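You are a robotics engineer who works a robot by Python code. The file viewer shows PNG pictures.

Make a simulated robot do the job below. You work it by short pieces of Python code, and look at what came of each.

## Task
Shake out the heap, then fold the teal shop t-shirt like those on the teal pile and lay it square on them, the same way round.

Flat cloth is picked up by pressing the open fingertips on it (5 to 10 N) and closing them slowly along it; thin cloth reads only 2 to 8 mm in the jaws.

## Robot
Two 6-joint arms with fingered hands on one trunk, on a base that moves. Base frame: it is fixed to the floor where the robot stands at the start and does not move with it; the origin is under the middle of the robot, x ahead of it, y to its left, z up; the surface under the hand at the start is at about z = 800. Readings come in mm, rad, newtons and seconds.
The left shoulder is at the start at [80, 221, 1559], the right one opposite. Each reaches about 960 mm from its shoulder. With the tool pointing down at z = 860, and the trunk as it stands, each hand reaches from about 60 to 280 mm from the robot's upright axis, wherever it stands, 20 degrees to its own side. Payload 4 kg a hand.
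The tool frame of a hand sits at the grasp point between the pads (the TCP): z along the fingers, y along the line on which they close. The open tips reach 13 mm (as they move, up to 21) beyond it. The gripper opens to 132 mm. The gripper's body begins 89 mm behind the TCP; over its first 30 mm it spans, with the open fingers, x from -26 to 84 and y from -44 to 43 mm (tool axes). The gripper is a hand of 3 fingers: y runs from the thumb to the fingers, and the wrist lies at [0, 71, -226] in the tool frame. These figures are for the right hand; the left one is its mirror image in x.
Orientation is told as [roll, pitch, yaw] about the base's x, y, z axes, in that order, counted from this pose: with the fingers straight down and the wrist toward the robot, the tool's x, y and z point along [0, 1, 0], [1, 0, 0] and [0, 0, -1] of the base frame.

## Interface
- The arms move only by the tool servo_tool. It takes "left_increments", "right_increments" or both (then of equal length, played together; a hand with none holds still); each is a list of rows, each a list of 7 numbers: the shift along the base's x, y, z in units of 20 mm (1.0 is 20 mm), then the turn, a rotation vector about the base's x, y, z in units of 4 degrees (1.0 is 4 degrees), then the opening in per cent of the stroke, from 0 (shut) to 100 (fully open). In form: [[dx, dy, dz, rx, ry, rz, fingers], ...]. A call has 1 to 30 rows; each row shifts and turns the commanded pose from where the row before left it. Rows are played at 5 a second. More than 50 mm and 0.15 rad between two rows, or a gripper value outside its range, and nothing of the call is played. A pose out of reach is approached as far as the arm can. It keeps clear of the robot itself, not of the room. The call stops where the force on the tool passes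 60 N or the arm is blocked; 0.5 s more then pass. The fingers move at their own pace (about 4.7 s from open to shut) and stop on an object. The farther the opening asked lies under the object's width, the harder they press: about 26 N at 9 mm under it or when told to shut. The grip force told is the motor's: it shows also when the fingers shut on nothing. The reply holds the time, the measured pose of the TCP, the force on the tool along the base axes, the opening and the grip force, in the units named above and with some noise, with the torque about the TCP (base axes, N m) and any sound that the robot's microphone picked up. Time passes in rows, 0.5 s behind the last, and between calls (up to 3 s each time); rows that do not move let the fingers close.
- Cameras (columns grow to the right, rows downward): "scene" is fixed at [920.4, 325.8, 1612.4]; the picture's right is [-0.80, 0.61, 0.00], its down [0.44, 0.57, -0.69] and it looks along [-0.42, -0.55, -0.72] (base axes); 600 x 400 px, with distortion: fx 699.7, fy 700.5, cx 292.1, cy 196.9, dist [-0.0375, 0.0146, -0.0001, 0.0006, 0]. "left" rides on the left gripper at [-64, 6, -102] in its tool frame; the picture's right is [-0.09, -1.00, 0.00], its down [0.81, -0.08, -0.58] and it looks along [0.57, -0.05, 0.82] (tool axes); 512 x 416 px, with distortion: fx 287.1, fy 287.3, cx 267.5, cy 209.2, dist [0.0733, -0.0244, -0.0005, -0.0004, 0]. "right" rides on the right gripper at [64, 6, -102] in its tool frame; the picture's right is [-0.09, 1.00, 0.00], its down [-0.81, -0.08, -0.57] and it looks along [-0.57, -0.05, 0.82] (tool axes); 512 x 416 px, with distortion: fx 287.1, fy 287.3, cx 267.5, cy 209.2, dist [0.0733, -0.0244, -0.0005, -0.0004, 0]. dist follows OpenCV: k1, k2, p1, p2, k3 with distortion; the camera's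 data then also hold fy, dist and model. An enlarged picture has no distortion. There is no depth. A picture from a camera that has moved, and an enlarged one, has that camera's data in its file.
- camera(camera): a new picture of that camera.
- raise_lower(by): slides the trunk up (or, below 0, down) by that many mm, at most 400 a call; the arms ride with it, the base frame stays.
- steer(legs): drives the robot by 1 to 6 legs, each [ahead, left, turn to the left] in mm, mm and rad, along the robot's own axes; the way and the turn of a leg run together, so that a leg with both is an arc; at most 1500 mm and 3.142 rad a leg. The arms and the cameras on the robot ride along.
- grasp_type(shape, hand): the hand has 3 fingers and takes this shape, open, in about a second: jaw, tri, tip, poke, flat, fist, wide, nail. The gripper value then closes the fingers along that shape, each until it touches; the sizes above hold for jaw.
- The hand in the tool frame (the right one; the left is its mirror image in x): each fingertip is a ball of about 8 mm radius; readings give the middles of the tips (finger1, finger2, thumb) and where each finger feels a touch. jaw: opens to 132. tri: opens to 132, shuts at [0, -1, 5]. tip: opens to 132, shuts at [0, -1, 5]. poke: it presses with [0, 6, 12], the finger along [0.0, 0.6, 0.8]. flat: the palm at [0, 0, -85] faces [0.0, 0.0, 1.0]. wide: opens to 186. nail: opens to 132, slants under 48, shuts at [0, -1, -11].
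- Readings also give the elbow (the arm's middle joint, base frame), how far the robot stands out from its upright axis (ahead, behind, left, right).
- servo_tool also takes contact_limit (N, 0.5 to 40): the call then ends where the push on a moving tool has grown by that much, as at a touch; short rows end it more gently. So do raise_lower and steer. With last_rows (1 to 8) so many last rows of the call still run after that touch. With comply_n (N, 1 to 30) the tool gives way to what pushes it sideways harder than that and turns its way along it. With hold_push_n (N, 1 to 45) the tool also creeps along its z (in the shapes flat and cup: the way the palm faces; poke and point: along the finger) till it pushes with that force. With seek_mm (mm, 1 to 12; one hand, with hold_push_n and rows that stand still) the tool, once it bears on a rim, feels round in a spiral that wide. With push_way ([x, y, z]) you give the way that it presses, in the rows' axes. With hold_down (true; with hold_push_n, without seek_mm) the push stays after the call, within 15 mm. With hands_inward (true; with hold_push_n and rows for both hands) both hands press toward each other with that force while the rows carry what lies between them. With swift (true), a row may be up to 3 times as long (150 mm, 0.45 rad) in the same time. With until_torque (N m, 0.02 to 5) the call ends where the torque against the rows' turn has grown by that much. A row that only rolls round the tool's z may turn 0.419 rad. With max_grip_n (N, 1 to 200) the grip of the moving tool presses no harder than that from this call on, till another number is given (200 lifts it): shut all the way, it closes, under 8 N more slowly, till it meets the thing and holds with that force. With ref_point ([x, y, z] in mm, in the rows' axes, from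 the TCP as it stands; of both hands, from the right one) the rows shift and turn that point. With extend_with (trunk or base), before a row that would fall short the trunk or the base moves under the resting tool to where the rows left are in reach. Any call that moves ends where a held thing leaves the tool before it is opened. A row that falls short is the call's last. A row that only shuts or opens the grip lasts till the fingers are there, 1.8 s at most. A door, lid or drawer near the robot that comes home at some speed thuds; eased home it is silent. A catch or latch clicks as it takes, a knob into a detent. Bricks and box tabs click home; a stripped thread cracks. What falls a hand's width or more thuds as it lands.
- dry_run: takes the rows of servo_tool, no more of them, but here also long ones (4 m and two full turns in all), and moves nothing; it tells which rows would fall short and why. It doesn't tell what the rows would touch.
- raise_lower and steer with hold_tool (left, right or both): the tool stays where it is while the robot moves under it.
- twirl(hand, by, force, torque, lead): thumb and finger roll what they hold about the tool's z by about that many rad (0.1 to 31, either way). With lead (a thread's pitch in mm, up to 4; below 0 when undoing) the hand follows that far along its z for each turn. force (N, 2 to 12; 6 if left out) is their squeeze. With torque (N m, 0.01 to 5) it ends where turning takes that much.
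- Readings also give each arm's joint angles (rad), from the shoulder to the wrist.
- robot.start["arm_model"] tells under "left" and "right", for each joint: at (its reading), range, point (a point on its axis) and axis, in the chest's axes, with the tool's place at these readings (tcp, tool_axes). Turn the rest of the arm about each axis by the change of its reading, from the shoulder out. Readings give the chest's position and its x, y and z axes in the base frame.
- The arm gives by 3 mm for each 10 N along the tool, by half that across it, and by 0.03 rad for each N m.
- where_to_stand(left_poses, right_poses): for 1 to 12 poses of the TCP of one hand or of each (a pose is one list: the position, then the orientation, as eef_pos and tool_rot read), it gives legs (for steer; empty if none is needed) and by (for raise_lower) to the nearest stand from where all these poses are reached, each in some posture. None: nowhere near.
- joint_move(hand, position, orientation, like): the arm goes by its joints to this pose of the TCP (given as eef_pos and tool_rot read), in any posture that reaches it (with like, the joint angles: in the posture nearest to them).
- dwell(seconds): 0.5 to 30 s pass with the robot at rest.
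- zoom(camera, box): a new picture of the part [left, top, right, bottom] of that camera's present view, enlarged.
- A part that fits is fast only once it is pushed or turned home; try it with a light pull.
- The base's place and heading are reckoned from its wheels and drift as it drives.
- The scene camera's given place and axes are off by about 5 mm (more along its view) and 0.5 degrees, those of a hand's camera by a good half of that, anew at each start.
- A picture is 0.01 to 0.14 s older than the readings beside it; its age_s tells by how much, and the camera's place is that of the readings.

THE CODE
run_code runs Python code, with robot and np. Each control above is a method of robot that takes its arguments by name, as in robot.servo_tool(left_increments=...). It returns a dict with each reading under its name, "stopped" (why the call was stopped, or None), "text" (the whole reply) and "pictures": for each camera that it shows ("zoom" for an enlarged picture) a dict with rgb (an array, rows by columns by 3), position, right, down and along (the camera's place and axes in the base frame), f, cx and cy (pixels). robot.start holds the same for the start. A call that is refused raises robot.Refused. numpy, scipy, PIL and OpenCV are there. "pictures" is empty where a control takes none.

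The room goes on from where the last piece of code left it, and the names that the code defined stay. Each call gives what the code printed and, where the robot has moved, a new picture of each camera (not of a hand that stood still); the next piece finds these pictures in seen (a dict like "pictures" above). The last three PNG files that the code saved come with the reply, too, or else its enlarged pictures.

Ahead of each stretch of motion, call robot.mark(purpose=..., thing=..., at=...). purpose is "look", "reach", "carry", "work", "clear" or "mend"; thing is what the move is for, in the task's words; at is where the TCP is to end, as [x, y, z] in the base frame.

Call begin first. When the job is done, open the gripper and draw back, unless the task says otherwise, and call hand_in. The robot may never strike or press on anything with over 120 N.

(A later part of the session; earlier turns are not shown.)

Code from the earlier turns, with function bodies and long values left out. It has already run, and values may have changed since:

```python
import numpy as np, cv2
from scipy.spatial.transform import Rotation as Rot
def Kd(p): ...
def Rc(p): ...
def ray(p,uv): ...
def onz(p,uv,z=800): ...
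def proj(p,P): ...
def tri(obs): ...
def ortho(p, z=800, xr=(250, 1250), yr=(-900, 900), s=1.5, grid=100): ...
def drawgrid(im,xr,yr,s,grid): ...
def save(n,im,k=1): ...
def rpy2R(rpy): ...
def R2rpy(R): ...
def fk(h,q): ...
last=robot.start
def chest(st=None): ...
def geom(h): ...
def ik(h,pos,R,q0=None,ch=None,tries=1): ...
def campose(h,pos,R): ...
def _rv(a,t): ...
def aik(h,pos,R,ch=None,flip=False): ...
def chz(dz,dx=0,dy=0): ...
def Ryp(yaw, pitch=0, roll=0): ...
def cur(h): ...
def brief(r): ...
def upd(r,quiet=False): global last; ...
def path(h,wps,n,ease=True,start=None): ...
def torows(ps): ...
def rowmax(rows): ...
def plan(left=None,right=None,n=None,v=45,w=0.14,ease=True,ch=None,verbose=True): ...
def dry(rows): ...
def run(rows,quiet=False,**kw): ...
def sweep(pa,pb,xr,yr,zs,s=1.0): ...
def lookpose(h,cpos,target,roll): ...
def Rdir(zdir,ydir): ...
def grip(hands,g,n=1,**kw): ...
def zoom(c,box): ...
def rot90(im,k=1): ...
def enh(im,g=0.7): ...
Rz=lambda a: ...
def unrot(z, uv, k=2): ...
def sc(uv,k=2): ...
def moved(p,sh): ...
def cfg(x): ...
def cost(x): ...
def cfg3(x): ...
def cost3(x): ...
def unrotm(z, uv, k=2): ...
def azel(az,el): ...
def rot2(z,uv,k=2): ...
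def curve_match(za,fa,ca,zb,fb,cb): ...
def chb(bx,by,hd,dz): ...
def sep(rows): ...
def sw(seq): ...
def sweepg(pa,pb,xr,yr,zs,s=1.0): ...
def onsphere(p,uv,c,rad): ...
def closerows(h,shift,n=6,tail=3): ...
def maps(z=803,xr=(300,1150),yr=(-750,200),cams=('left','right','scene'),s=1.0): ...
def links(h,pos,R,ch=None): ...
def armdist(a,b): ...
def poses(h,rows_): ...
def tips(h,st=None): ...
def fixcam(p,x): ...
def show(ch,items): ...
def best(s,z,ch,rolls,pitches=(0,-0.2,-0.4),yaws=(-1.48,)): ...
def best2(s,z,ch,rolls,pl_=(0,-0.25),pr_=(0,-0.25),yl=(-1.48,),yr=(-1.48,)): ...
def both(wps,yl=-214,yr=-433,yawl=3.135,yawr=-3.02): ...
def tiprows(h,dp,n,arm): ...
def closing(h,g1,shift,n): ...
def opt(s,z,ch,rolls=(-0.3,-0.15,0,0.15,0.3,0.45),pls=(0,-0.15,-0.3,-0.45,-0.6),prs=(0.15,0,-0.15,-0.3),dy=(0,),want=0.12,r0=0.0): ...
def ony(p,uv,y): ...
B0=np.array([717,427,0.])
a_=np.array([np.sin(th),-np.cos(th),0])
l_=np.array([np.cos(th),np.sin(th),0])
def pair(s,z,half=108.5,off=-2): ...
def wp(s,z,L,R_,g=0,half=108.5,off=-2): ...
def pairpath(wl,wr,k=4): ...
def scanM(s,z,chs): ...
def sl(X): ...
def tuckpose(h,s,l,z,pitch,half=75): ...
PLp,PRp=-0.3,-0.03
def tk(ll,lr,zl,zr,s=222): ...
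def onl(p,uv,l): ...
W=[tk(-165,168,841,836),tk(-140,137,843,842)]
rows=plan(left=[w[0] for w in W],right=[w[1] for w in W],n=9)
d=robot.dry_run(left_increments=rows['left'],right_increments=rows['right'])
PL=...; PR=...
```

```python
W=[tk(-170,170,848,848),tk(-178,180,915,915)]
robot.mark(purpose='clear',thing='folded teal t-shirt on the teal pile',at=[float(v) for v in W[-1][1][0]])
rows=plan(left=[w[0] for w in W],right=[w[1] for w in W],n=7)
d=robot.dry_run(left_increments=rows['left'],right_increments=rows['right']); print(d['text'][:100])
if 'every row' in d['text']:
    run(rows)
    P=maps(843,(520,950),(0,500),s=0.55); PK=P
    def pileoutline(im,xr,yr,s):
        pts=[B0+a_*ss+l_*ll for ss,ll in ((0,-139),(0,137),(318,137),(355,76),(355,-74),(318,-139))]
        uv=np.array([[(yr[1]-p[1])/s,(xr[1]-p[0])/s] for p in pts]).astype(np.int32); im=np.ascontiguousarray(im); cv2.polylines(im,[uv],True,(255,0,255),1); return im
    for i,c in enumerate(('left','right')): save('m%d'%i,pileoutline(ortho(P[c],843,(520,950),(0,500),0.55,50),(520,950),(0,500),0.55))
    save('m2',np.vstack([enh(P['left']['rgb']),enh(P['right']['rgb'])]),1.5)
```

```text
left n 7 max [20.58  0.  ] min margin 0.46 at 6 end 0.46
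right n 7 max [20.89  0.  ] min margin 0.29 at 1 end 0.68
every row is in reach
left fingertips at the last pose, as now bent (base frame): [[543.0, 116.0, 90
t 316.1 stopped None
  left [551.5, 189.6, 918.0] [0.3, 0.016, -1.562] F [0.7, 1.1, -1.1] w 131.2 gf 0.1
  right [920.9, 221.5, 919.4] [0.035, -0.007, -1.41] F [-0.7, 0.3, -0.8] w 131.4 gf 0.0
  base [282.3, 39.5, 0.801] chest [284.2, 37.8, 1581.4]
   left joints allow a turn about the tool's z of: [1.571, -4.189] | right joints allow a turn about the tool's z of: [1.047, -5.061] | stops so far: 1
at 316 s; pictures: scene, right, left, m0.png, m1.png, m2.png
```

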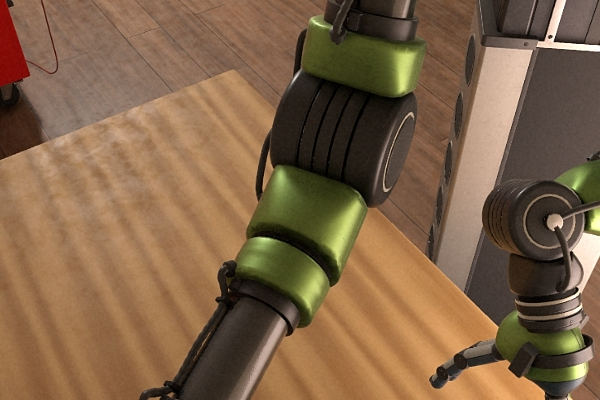

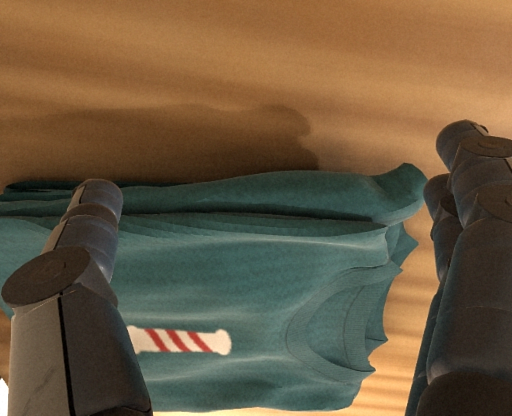

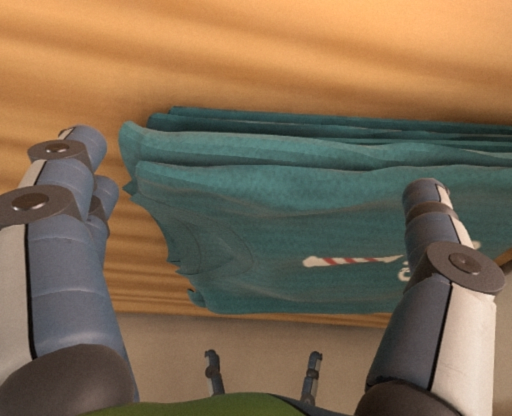

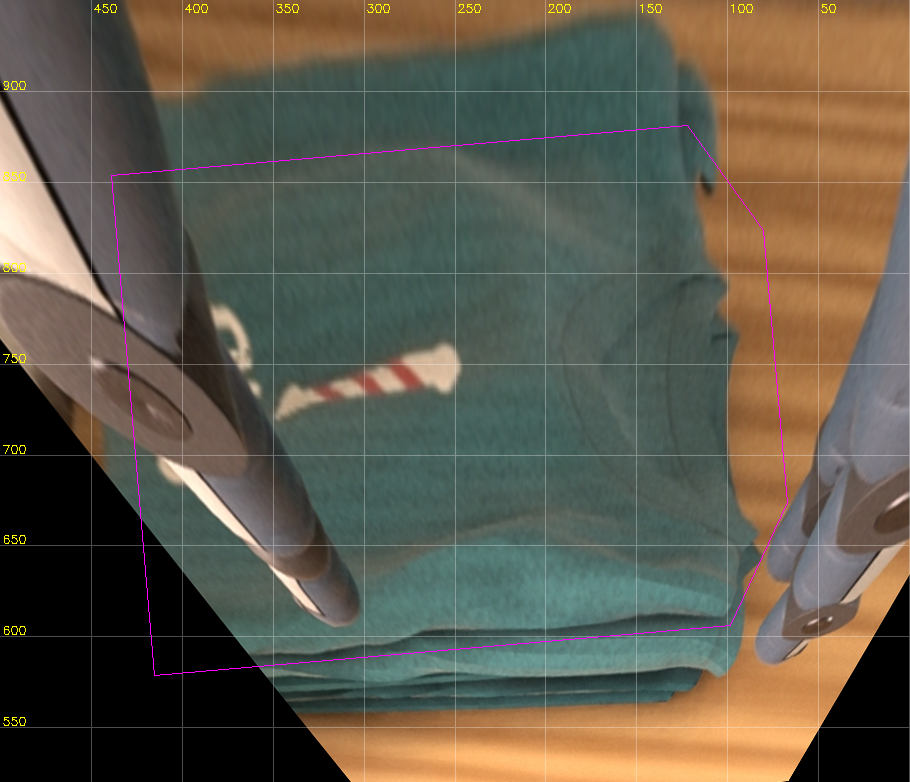

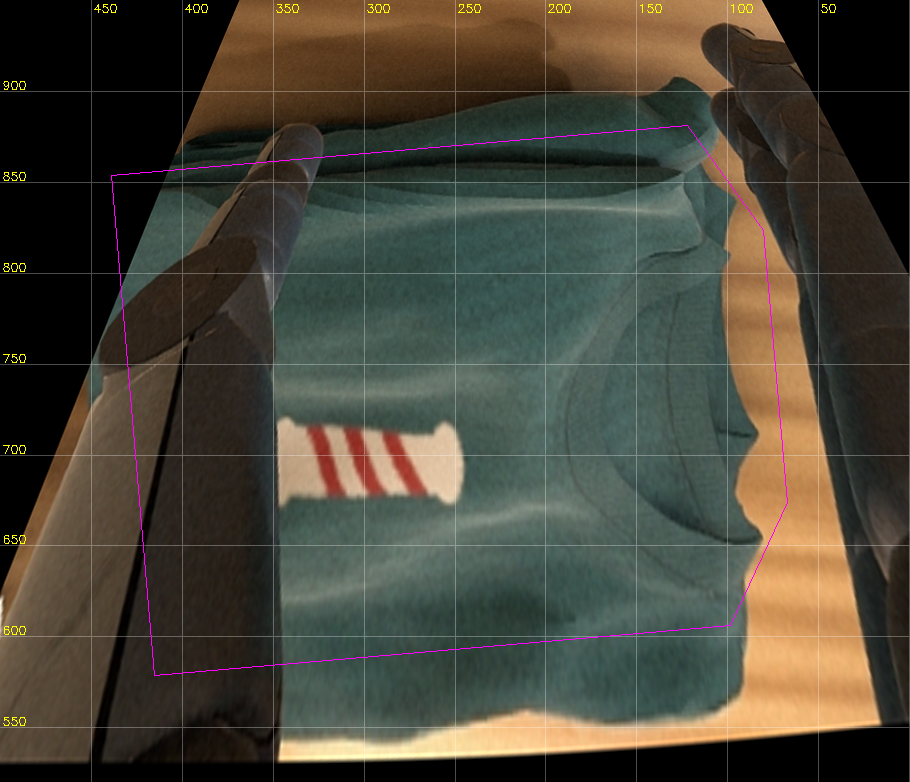

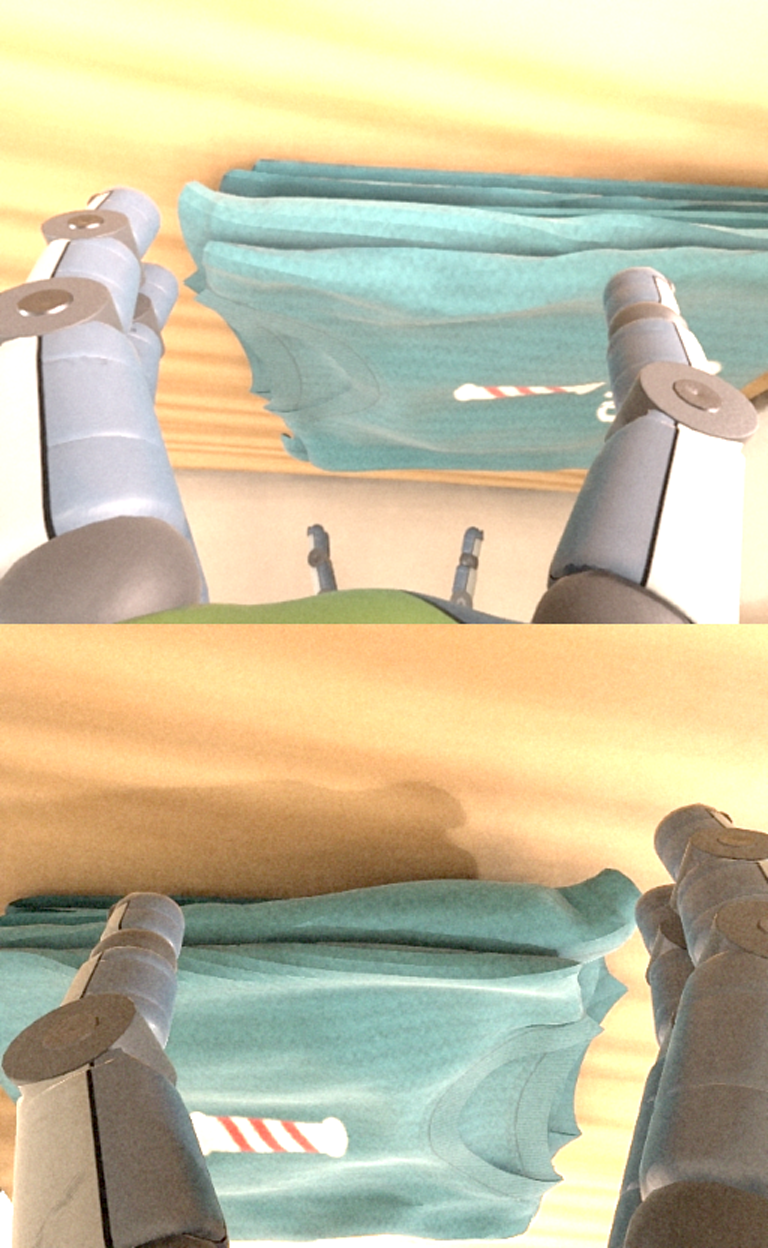

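```python
def tuckpose2(h,s,l,z,pitch,half=47.5):
    sg=1 if h=='right' else -1
    R=Ryp(-1.485+sg*np.arctan(12/(2*half)),pitch,0.0)
    cands=[np.array([12,half,5.]),np.array([-12,half,5.])]; inner=min(cands,key=lambda t:sg*(R@t)@l_); th_=np.array([0,-half,4.])
    dz=(R@inner-R@th_)[2]; R=Rot.from_rotvec(l_*dz/(2*half)).as_matrix()@R
    return B0+a_*s+l_*l+np.array([0,0,z])-(R@inner+R@th_)/2,R,60
WL=[tuckpose2('left',270,-180,846,-0.28),tuckpose2('left',270,-155,848,-0.26),tuckpose2('left',270,-127,851,-0.24)]
WR=[tuckpose2('right',276,180,841,-0.03),tuckpose2('right',276,153,846,0.08),tuckpose2('right',276,125,850,0.2)]
robot.mark(purpose='mend',thing='hem corners of the folded teal t-shirt',at=[float(v) for v in WR[-1][0]])
rows=plan(left=WL[:1],right=WR[:1],n=9)
d=robot.dry_run(left_increments=rows['left'],right_increments=rows['right']); print(d['text'][:300])
print([(round(aik('left',a[0],a[1])[0],2),round(aik('right',b[0],b[1])[0],2),armdist(links('left',a[0],a[1])[1],links('right',b[0],b[1])[1])[0]) for a,b in zip(WL,WR)])
if 'every row' in d['text']:
    run(rows,quiet=True)
    rows=plan(left=WL[1:],right=WR[1:],n=11)
    d=robot.dry_run(left_increments=rows['left'],right_increments=rows['right']); print(d['text'][:300])
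    if 'every row' in d['text']: run(rows,contact_limit=7)
    for h in('left','right'): print([(sl(t),round(t[2])) for t in tips(h)])
    PL=robot.camera(camera='left')['pictures']['left']; PR=robot.camera(camera='right')['pictures']['right']
    save('m0',enh(PL['rgb']),2); save('m1',enh(PR['rgb']),2)
```

```text
left n 9 max [1.196e+01 1.000e-02] min margin 0.46 at 0 end 0.55
right n 9 max [1.297e+01 1.000e-02] min margin 0.26 at 8 end 0.26
every row is in reach
left fingertips at the last pose, as now bent (base frame): [[541.0, 69.0, 839.0], [564.0, 68.0, 845.0], [558.0, 218.0, 847.0]]
right fingertips at the last pose, as now bent (base frame): [[953.0, 99.0, 842.0], [930.0, 93.0, 840.0], [911.0, 242.0, 841.0]]
[(np.float64(0.55), np.float64(0.26), 259), (np.float64(0.57), np.float64(0.29), 235), (np.float64(0.6), np.float64(0.28), 214)]
left n 11 max [5.93 0.01] min margin 0.56 at 0 end 0.6
right n 11 max [6.65 0.02] min margin 0.25 at 0 end 0.29
every row is in reach
left fingertips at the last pose, as now bent (base frame): [[595.0, 102.0, 846.0], [618.0, 100.0, 851.0], [610.0, 195.0, 851.0]]
right fingertips at the last pose, as now bent (base frame): [[891.0, 124.0, 846.0], [868.0, 119.0, 850.0], [861.0, 209.0, 850.0]]
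t 321.5 stopped None
  left [607.5, 146.9, 854.7] [0.23, 0.021, -1.607] F [-0.9, 0.3, -0.3] w 80.2 gf 0.2
  right [871.5, 164.7, 854.0] [-0.199, 0.014, -1.367] F [1.1, -1.4, 0.3] w 79.2 gf 0.0
  base [282.3, 39.5, 0.801] chest [284.8, 37.3, 1581.4]
   left joints allow a turn about the tool's z of: [1.571, -4.189] | right joints allow a turn about the tool's z of: [1.047, -0.524] | stops so far: 1
[((315, -149), 846), ((319, -126), 851), ((221, -125), 851)]
[((320, 147), 845), ((324, 124), 851), ((226, 124), 851)]
at 322 s; pictures: scene, right, left, m0.png, m1.png
```

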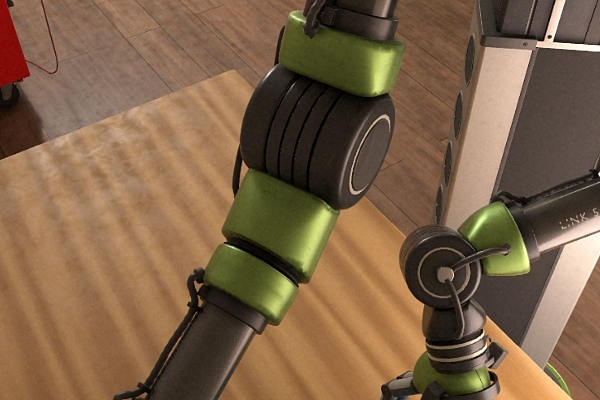

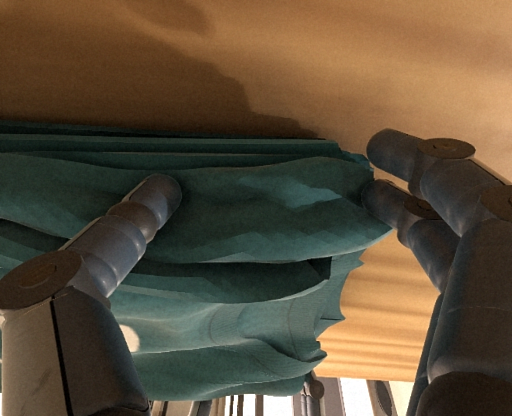

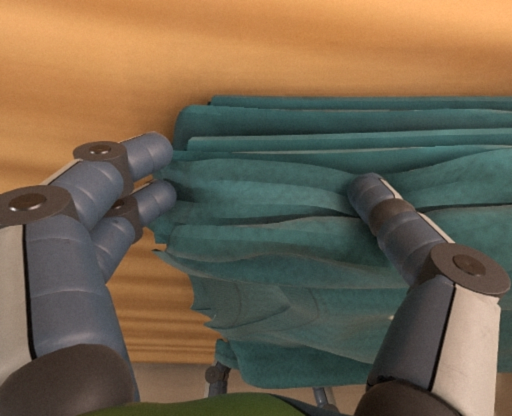

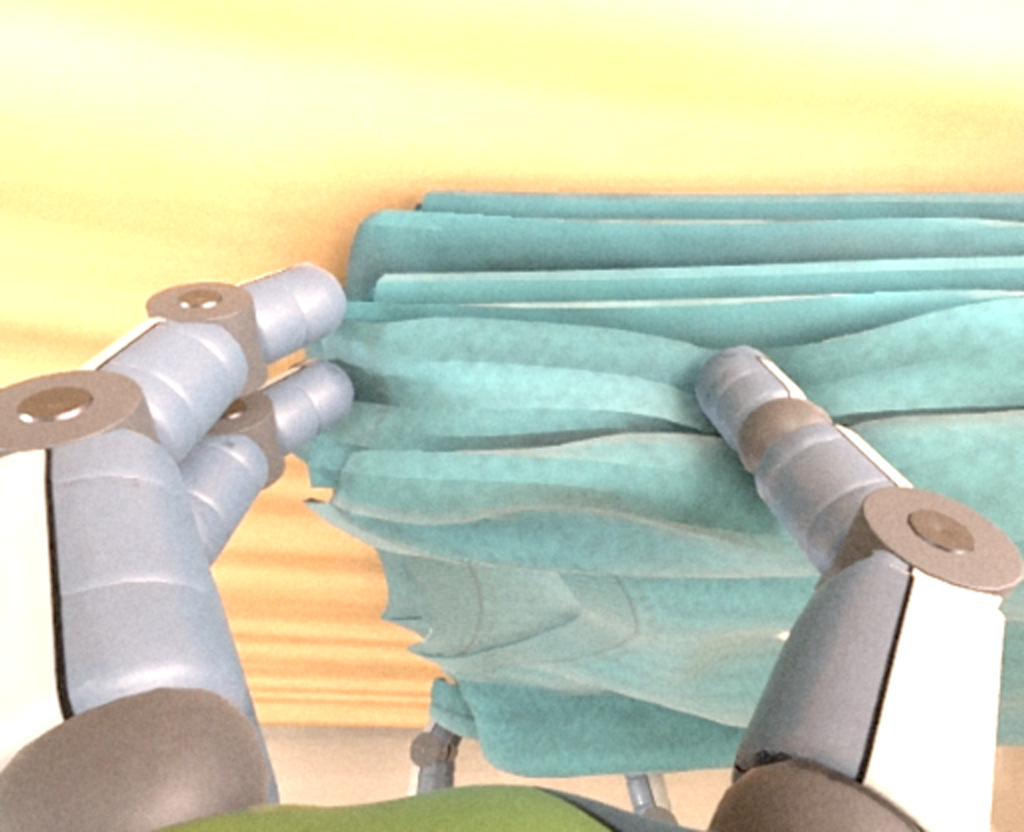

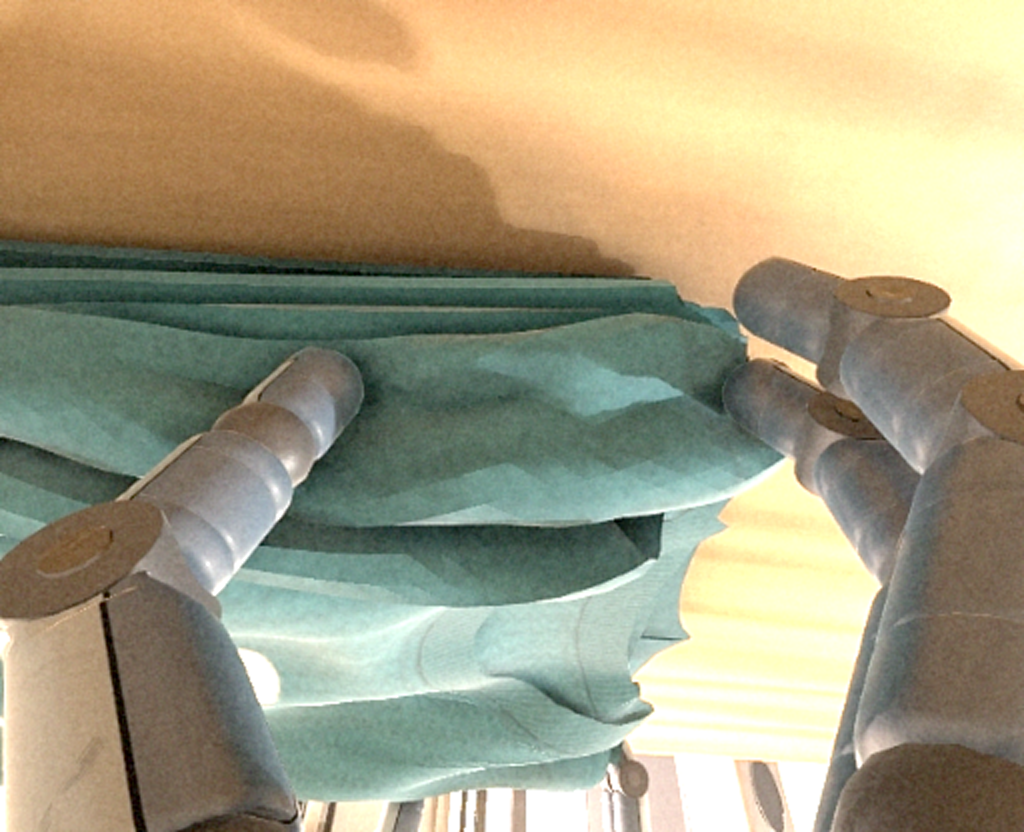

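```python
w3=wp(215,1095,(-0.2,-0.2),(0.08,0.12),100,half=160)
WL=[tuckpose2('left',270,-168,854,-0.26),tuckpose2('left',262,-178,920,-0.24)[:2]+(75,),w3[0]]
WR=[tuckpose2('right',276,167,853,0.05),tuckpose2('right',268,178,920,0.05)[:2]+(75,),w3[1]]
robot.mark(purpose='clear',thing='folded teal t-shirt on the teal pile',at=[float(v) for v in w3[1][0]])
rows=plan(left=WL,right=WR,n=14)
print([armdist(links('left',*a)[1],links('right',*b)[1])[0] for a,b in zip(poses('left',rows['left']),poses('right',rows['right']))])
d=robot.dry_run(left_increments=rows['left'],right_increments=rows['right']); print(d['text'][:400])
if 'every row' in d['text']:
    run(rows)
    P={c:robot.camera(camera=c)['pictures'][c] for c in('left','right')}; PM=P
    ZL=zoom('left',[150,0,512,280]); ZR=zoom('right',[100,10,440,290])
    save('m0',enh(ZL['rgb'],0.9),2.4); save('m1',enh(ZR['rgb'],0.9),2.4)
    save('m2',np.hstack([pileoutline(ortho(P[c],845,(520,950),(30,480),0.65,50),(520,950),(30,480),0.65) for c in('left','right')]))
```

```text
left n 14 max [30.34  0.04] min margin 0.04 at 13 end 0.04
right n 14 max [30.38  0.07] min margin 0.26 at 1 end 0.34
[217, 236, 241, 228, 203, 186, 176, 172, 173, 176, 183, 192, 201, 204]
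every row is in reach
left fingertips at the last pose, as now bent (base frame): [[567.0, 151.0, 1098.0], [591.0, 153.0, 1101.0], [571.0, 246.0, 1079.0]]
right fingertips at the last pose, as now bent (base frame): [[913.0, 183.0, 1083.0], [889.0, 178.0, 1084.0], [884.0, 274.0, 1098.0]]
t 325.2 stopped None
  left [574.0, 198.9, 1094.8] [0.187, -0.218, -1.494] F [-0.3, 0.2, -1.5] w 131.4 gf 0.1
  right [892.6, 225.9, 1094.8] [-0.058, 0.124, -1.398] F [-0.4, -0.2, -0.1] w 132.0 gf 0.0
  base [282.3, 39.5, 0.801] chest [284.3, 37.8, 1581.4]
   left joints allow a turn about the tool's z of: [1.571, 0.0] | right joints allow a turn about the tool's z of: [0.873, -0.524] | stops so far: 1
at 325 s; pictures: scene, right, left, m0.png, m1.png, m2.png
```

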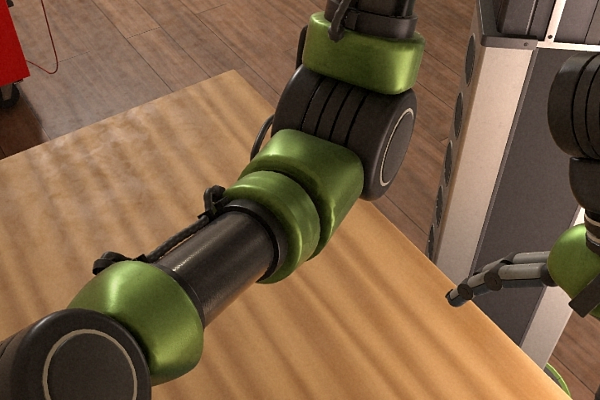

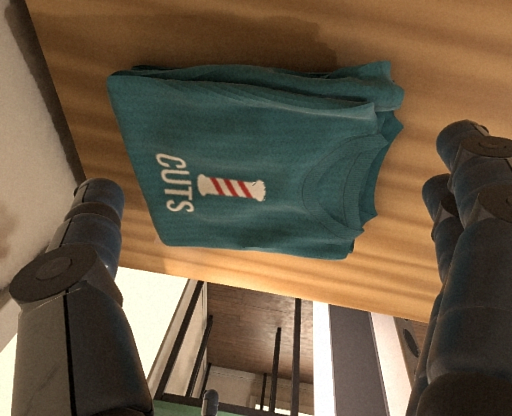

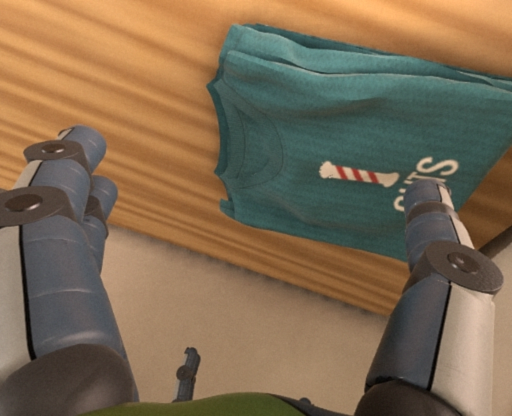

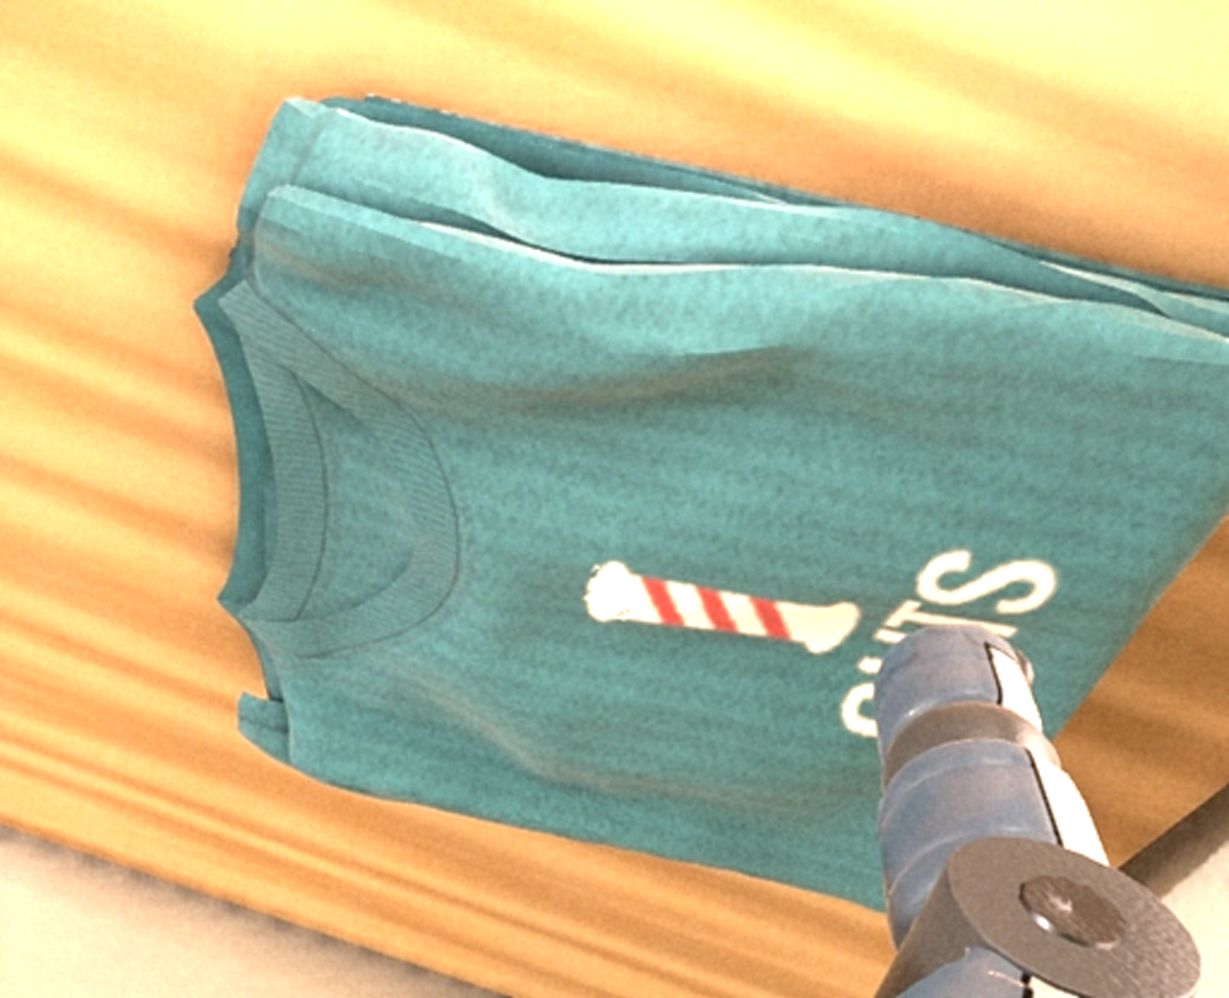

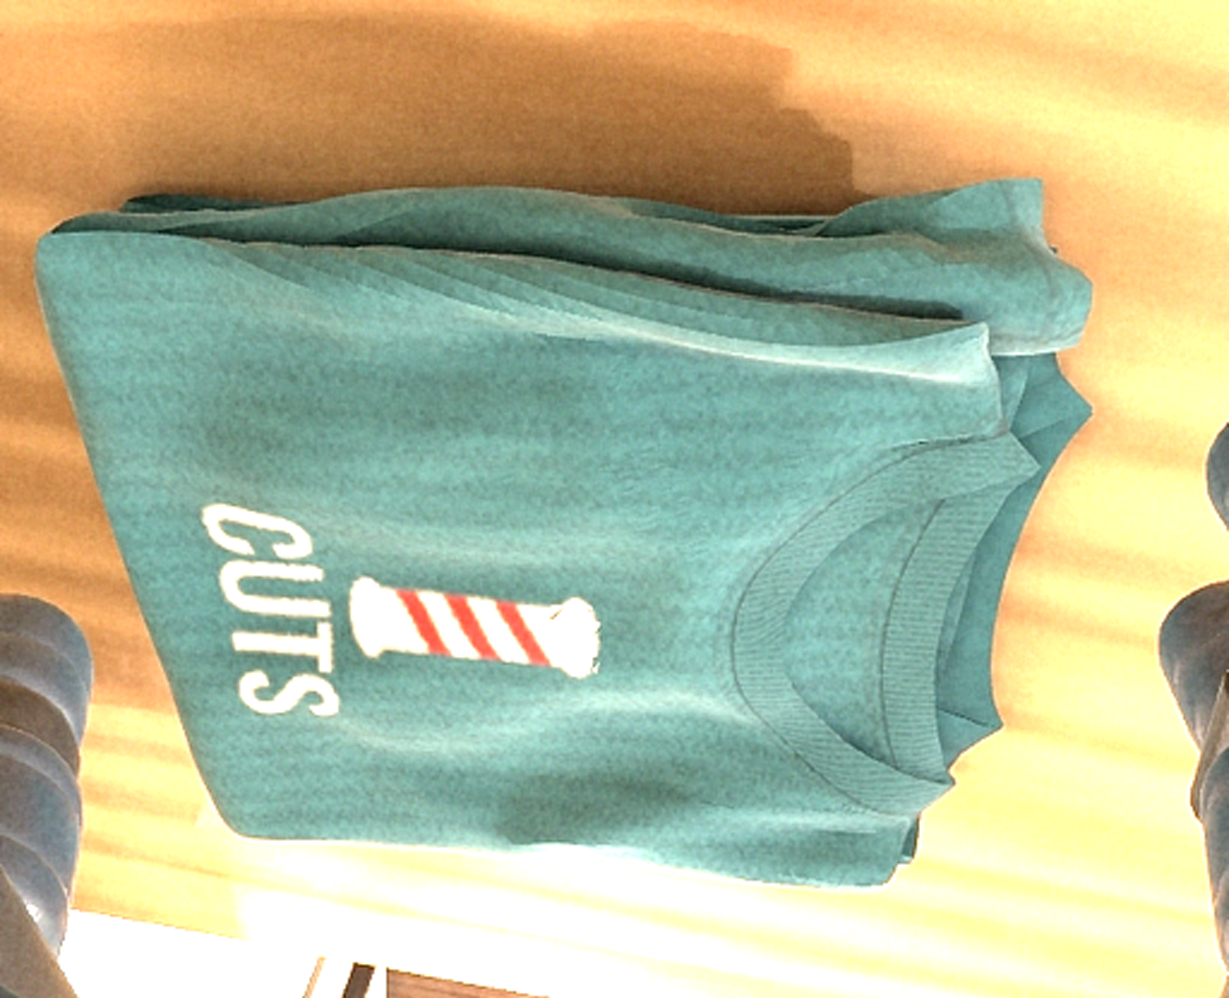

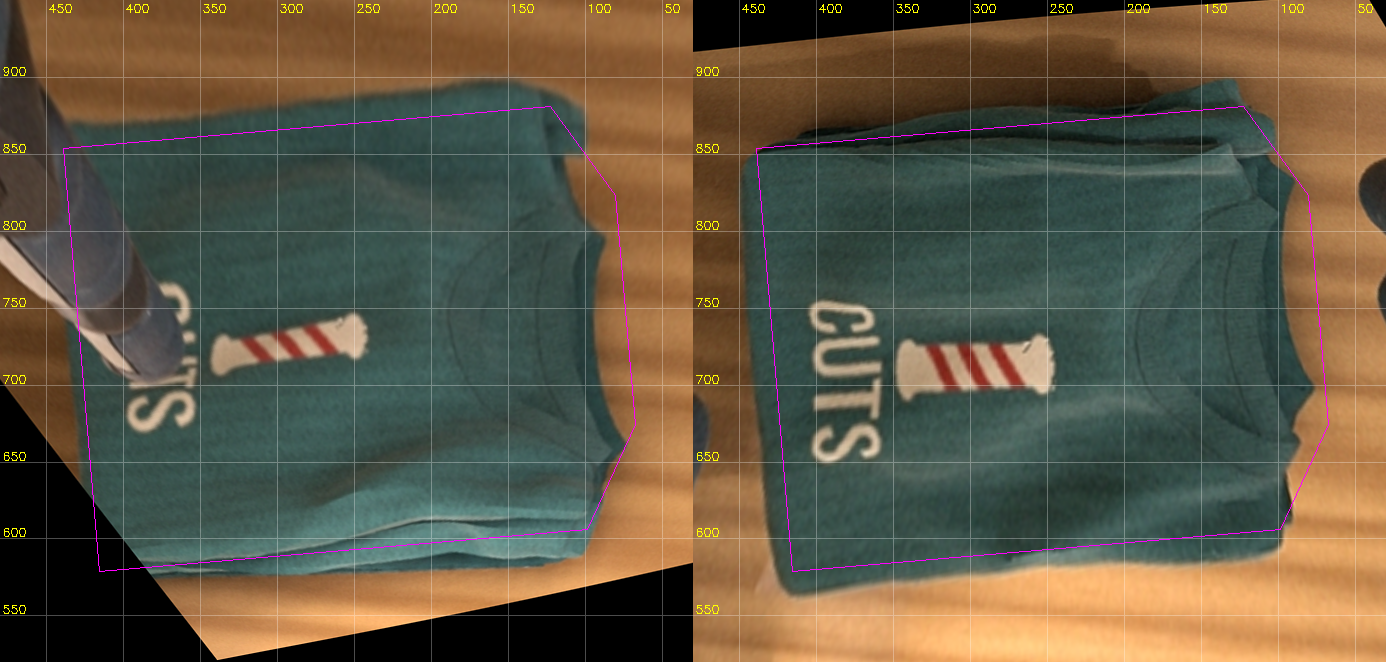

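```python
F={'pole top':((585,590),(600,640)),'pole bot':((860,622),(350,615)),'neck low':((460,545),(732,655)),'tip near':((219,305),(955,782)),'tip far':((235,612),(1041,468)),
'sh near':((275,190),(888,880)),'sh far':((293,765),(985,323)),'hem flap far':((242,694),(1078,343)),'hem near':((287,100),(912,860)),'pile tip near':((193,303),(1003,725)),'pile tip far':((217,600),(1092,410))}
for k,(u,v) in F.items():
    X,e=tri([(ZL,(np.array(u)+.5)/2.4-.5),(ZR,(np.array(v)+.5)/2.4-.5)]); print(k,X.round(),'s,l',sl(X),np.abs(e).max())
print('hem far corner',[sl(onz(ZR,np.array((1042,180))/2.4,z)) for z in (830,840)],'crease far',sl(onz(ZR,np.array((38,245))/2.4,852)),'crease near',sl(onz(ZR,np.array((235,830))/2.4,855)))
print(last['left_grip_width'],last['right_grip_width'],last['left_wrist_force'],last['right_wrist_force'])
```

```text
pole top [724. 242. 859.] s,l (185, -9) 1.8
pole bot [712. 346. 847.] s,l (81, -12) 2.0
neck low [723. 190. 855.] s,l (237, -15) 1.5
tip near [660.  83. 841.] s,l (338, -86) 1.3
tip far [807.  94. 836.] s,l (340, 61) 1.7
sh near [611. 104. 858.] s,l (313, -133) 1.6
sh far [864. 137. 868.] s,l (302, 122) 0.8
hem flap far [853. 100. 843.] s,l (337, 108) 0.1
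hem near [596.  90. 826.] s,l (325, -150) 8.3
pile tip near [675.  63. 816.] s,l (360, -73) 0.8
pile tip far [822.  77. 815.] s,l (358, 74) 1.1
hem far corner [(318, 152), (315, 154)] crease far (-2, 132) crease near (2, -140)
131.4 132.0 [-0.3, 0.2, -1.5] [-0.4, -0.2, -0.1]
at 325 s; pictures: none, as the robot has not moved
```

Request:
hand_in()

```text
Handed in.
```

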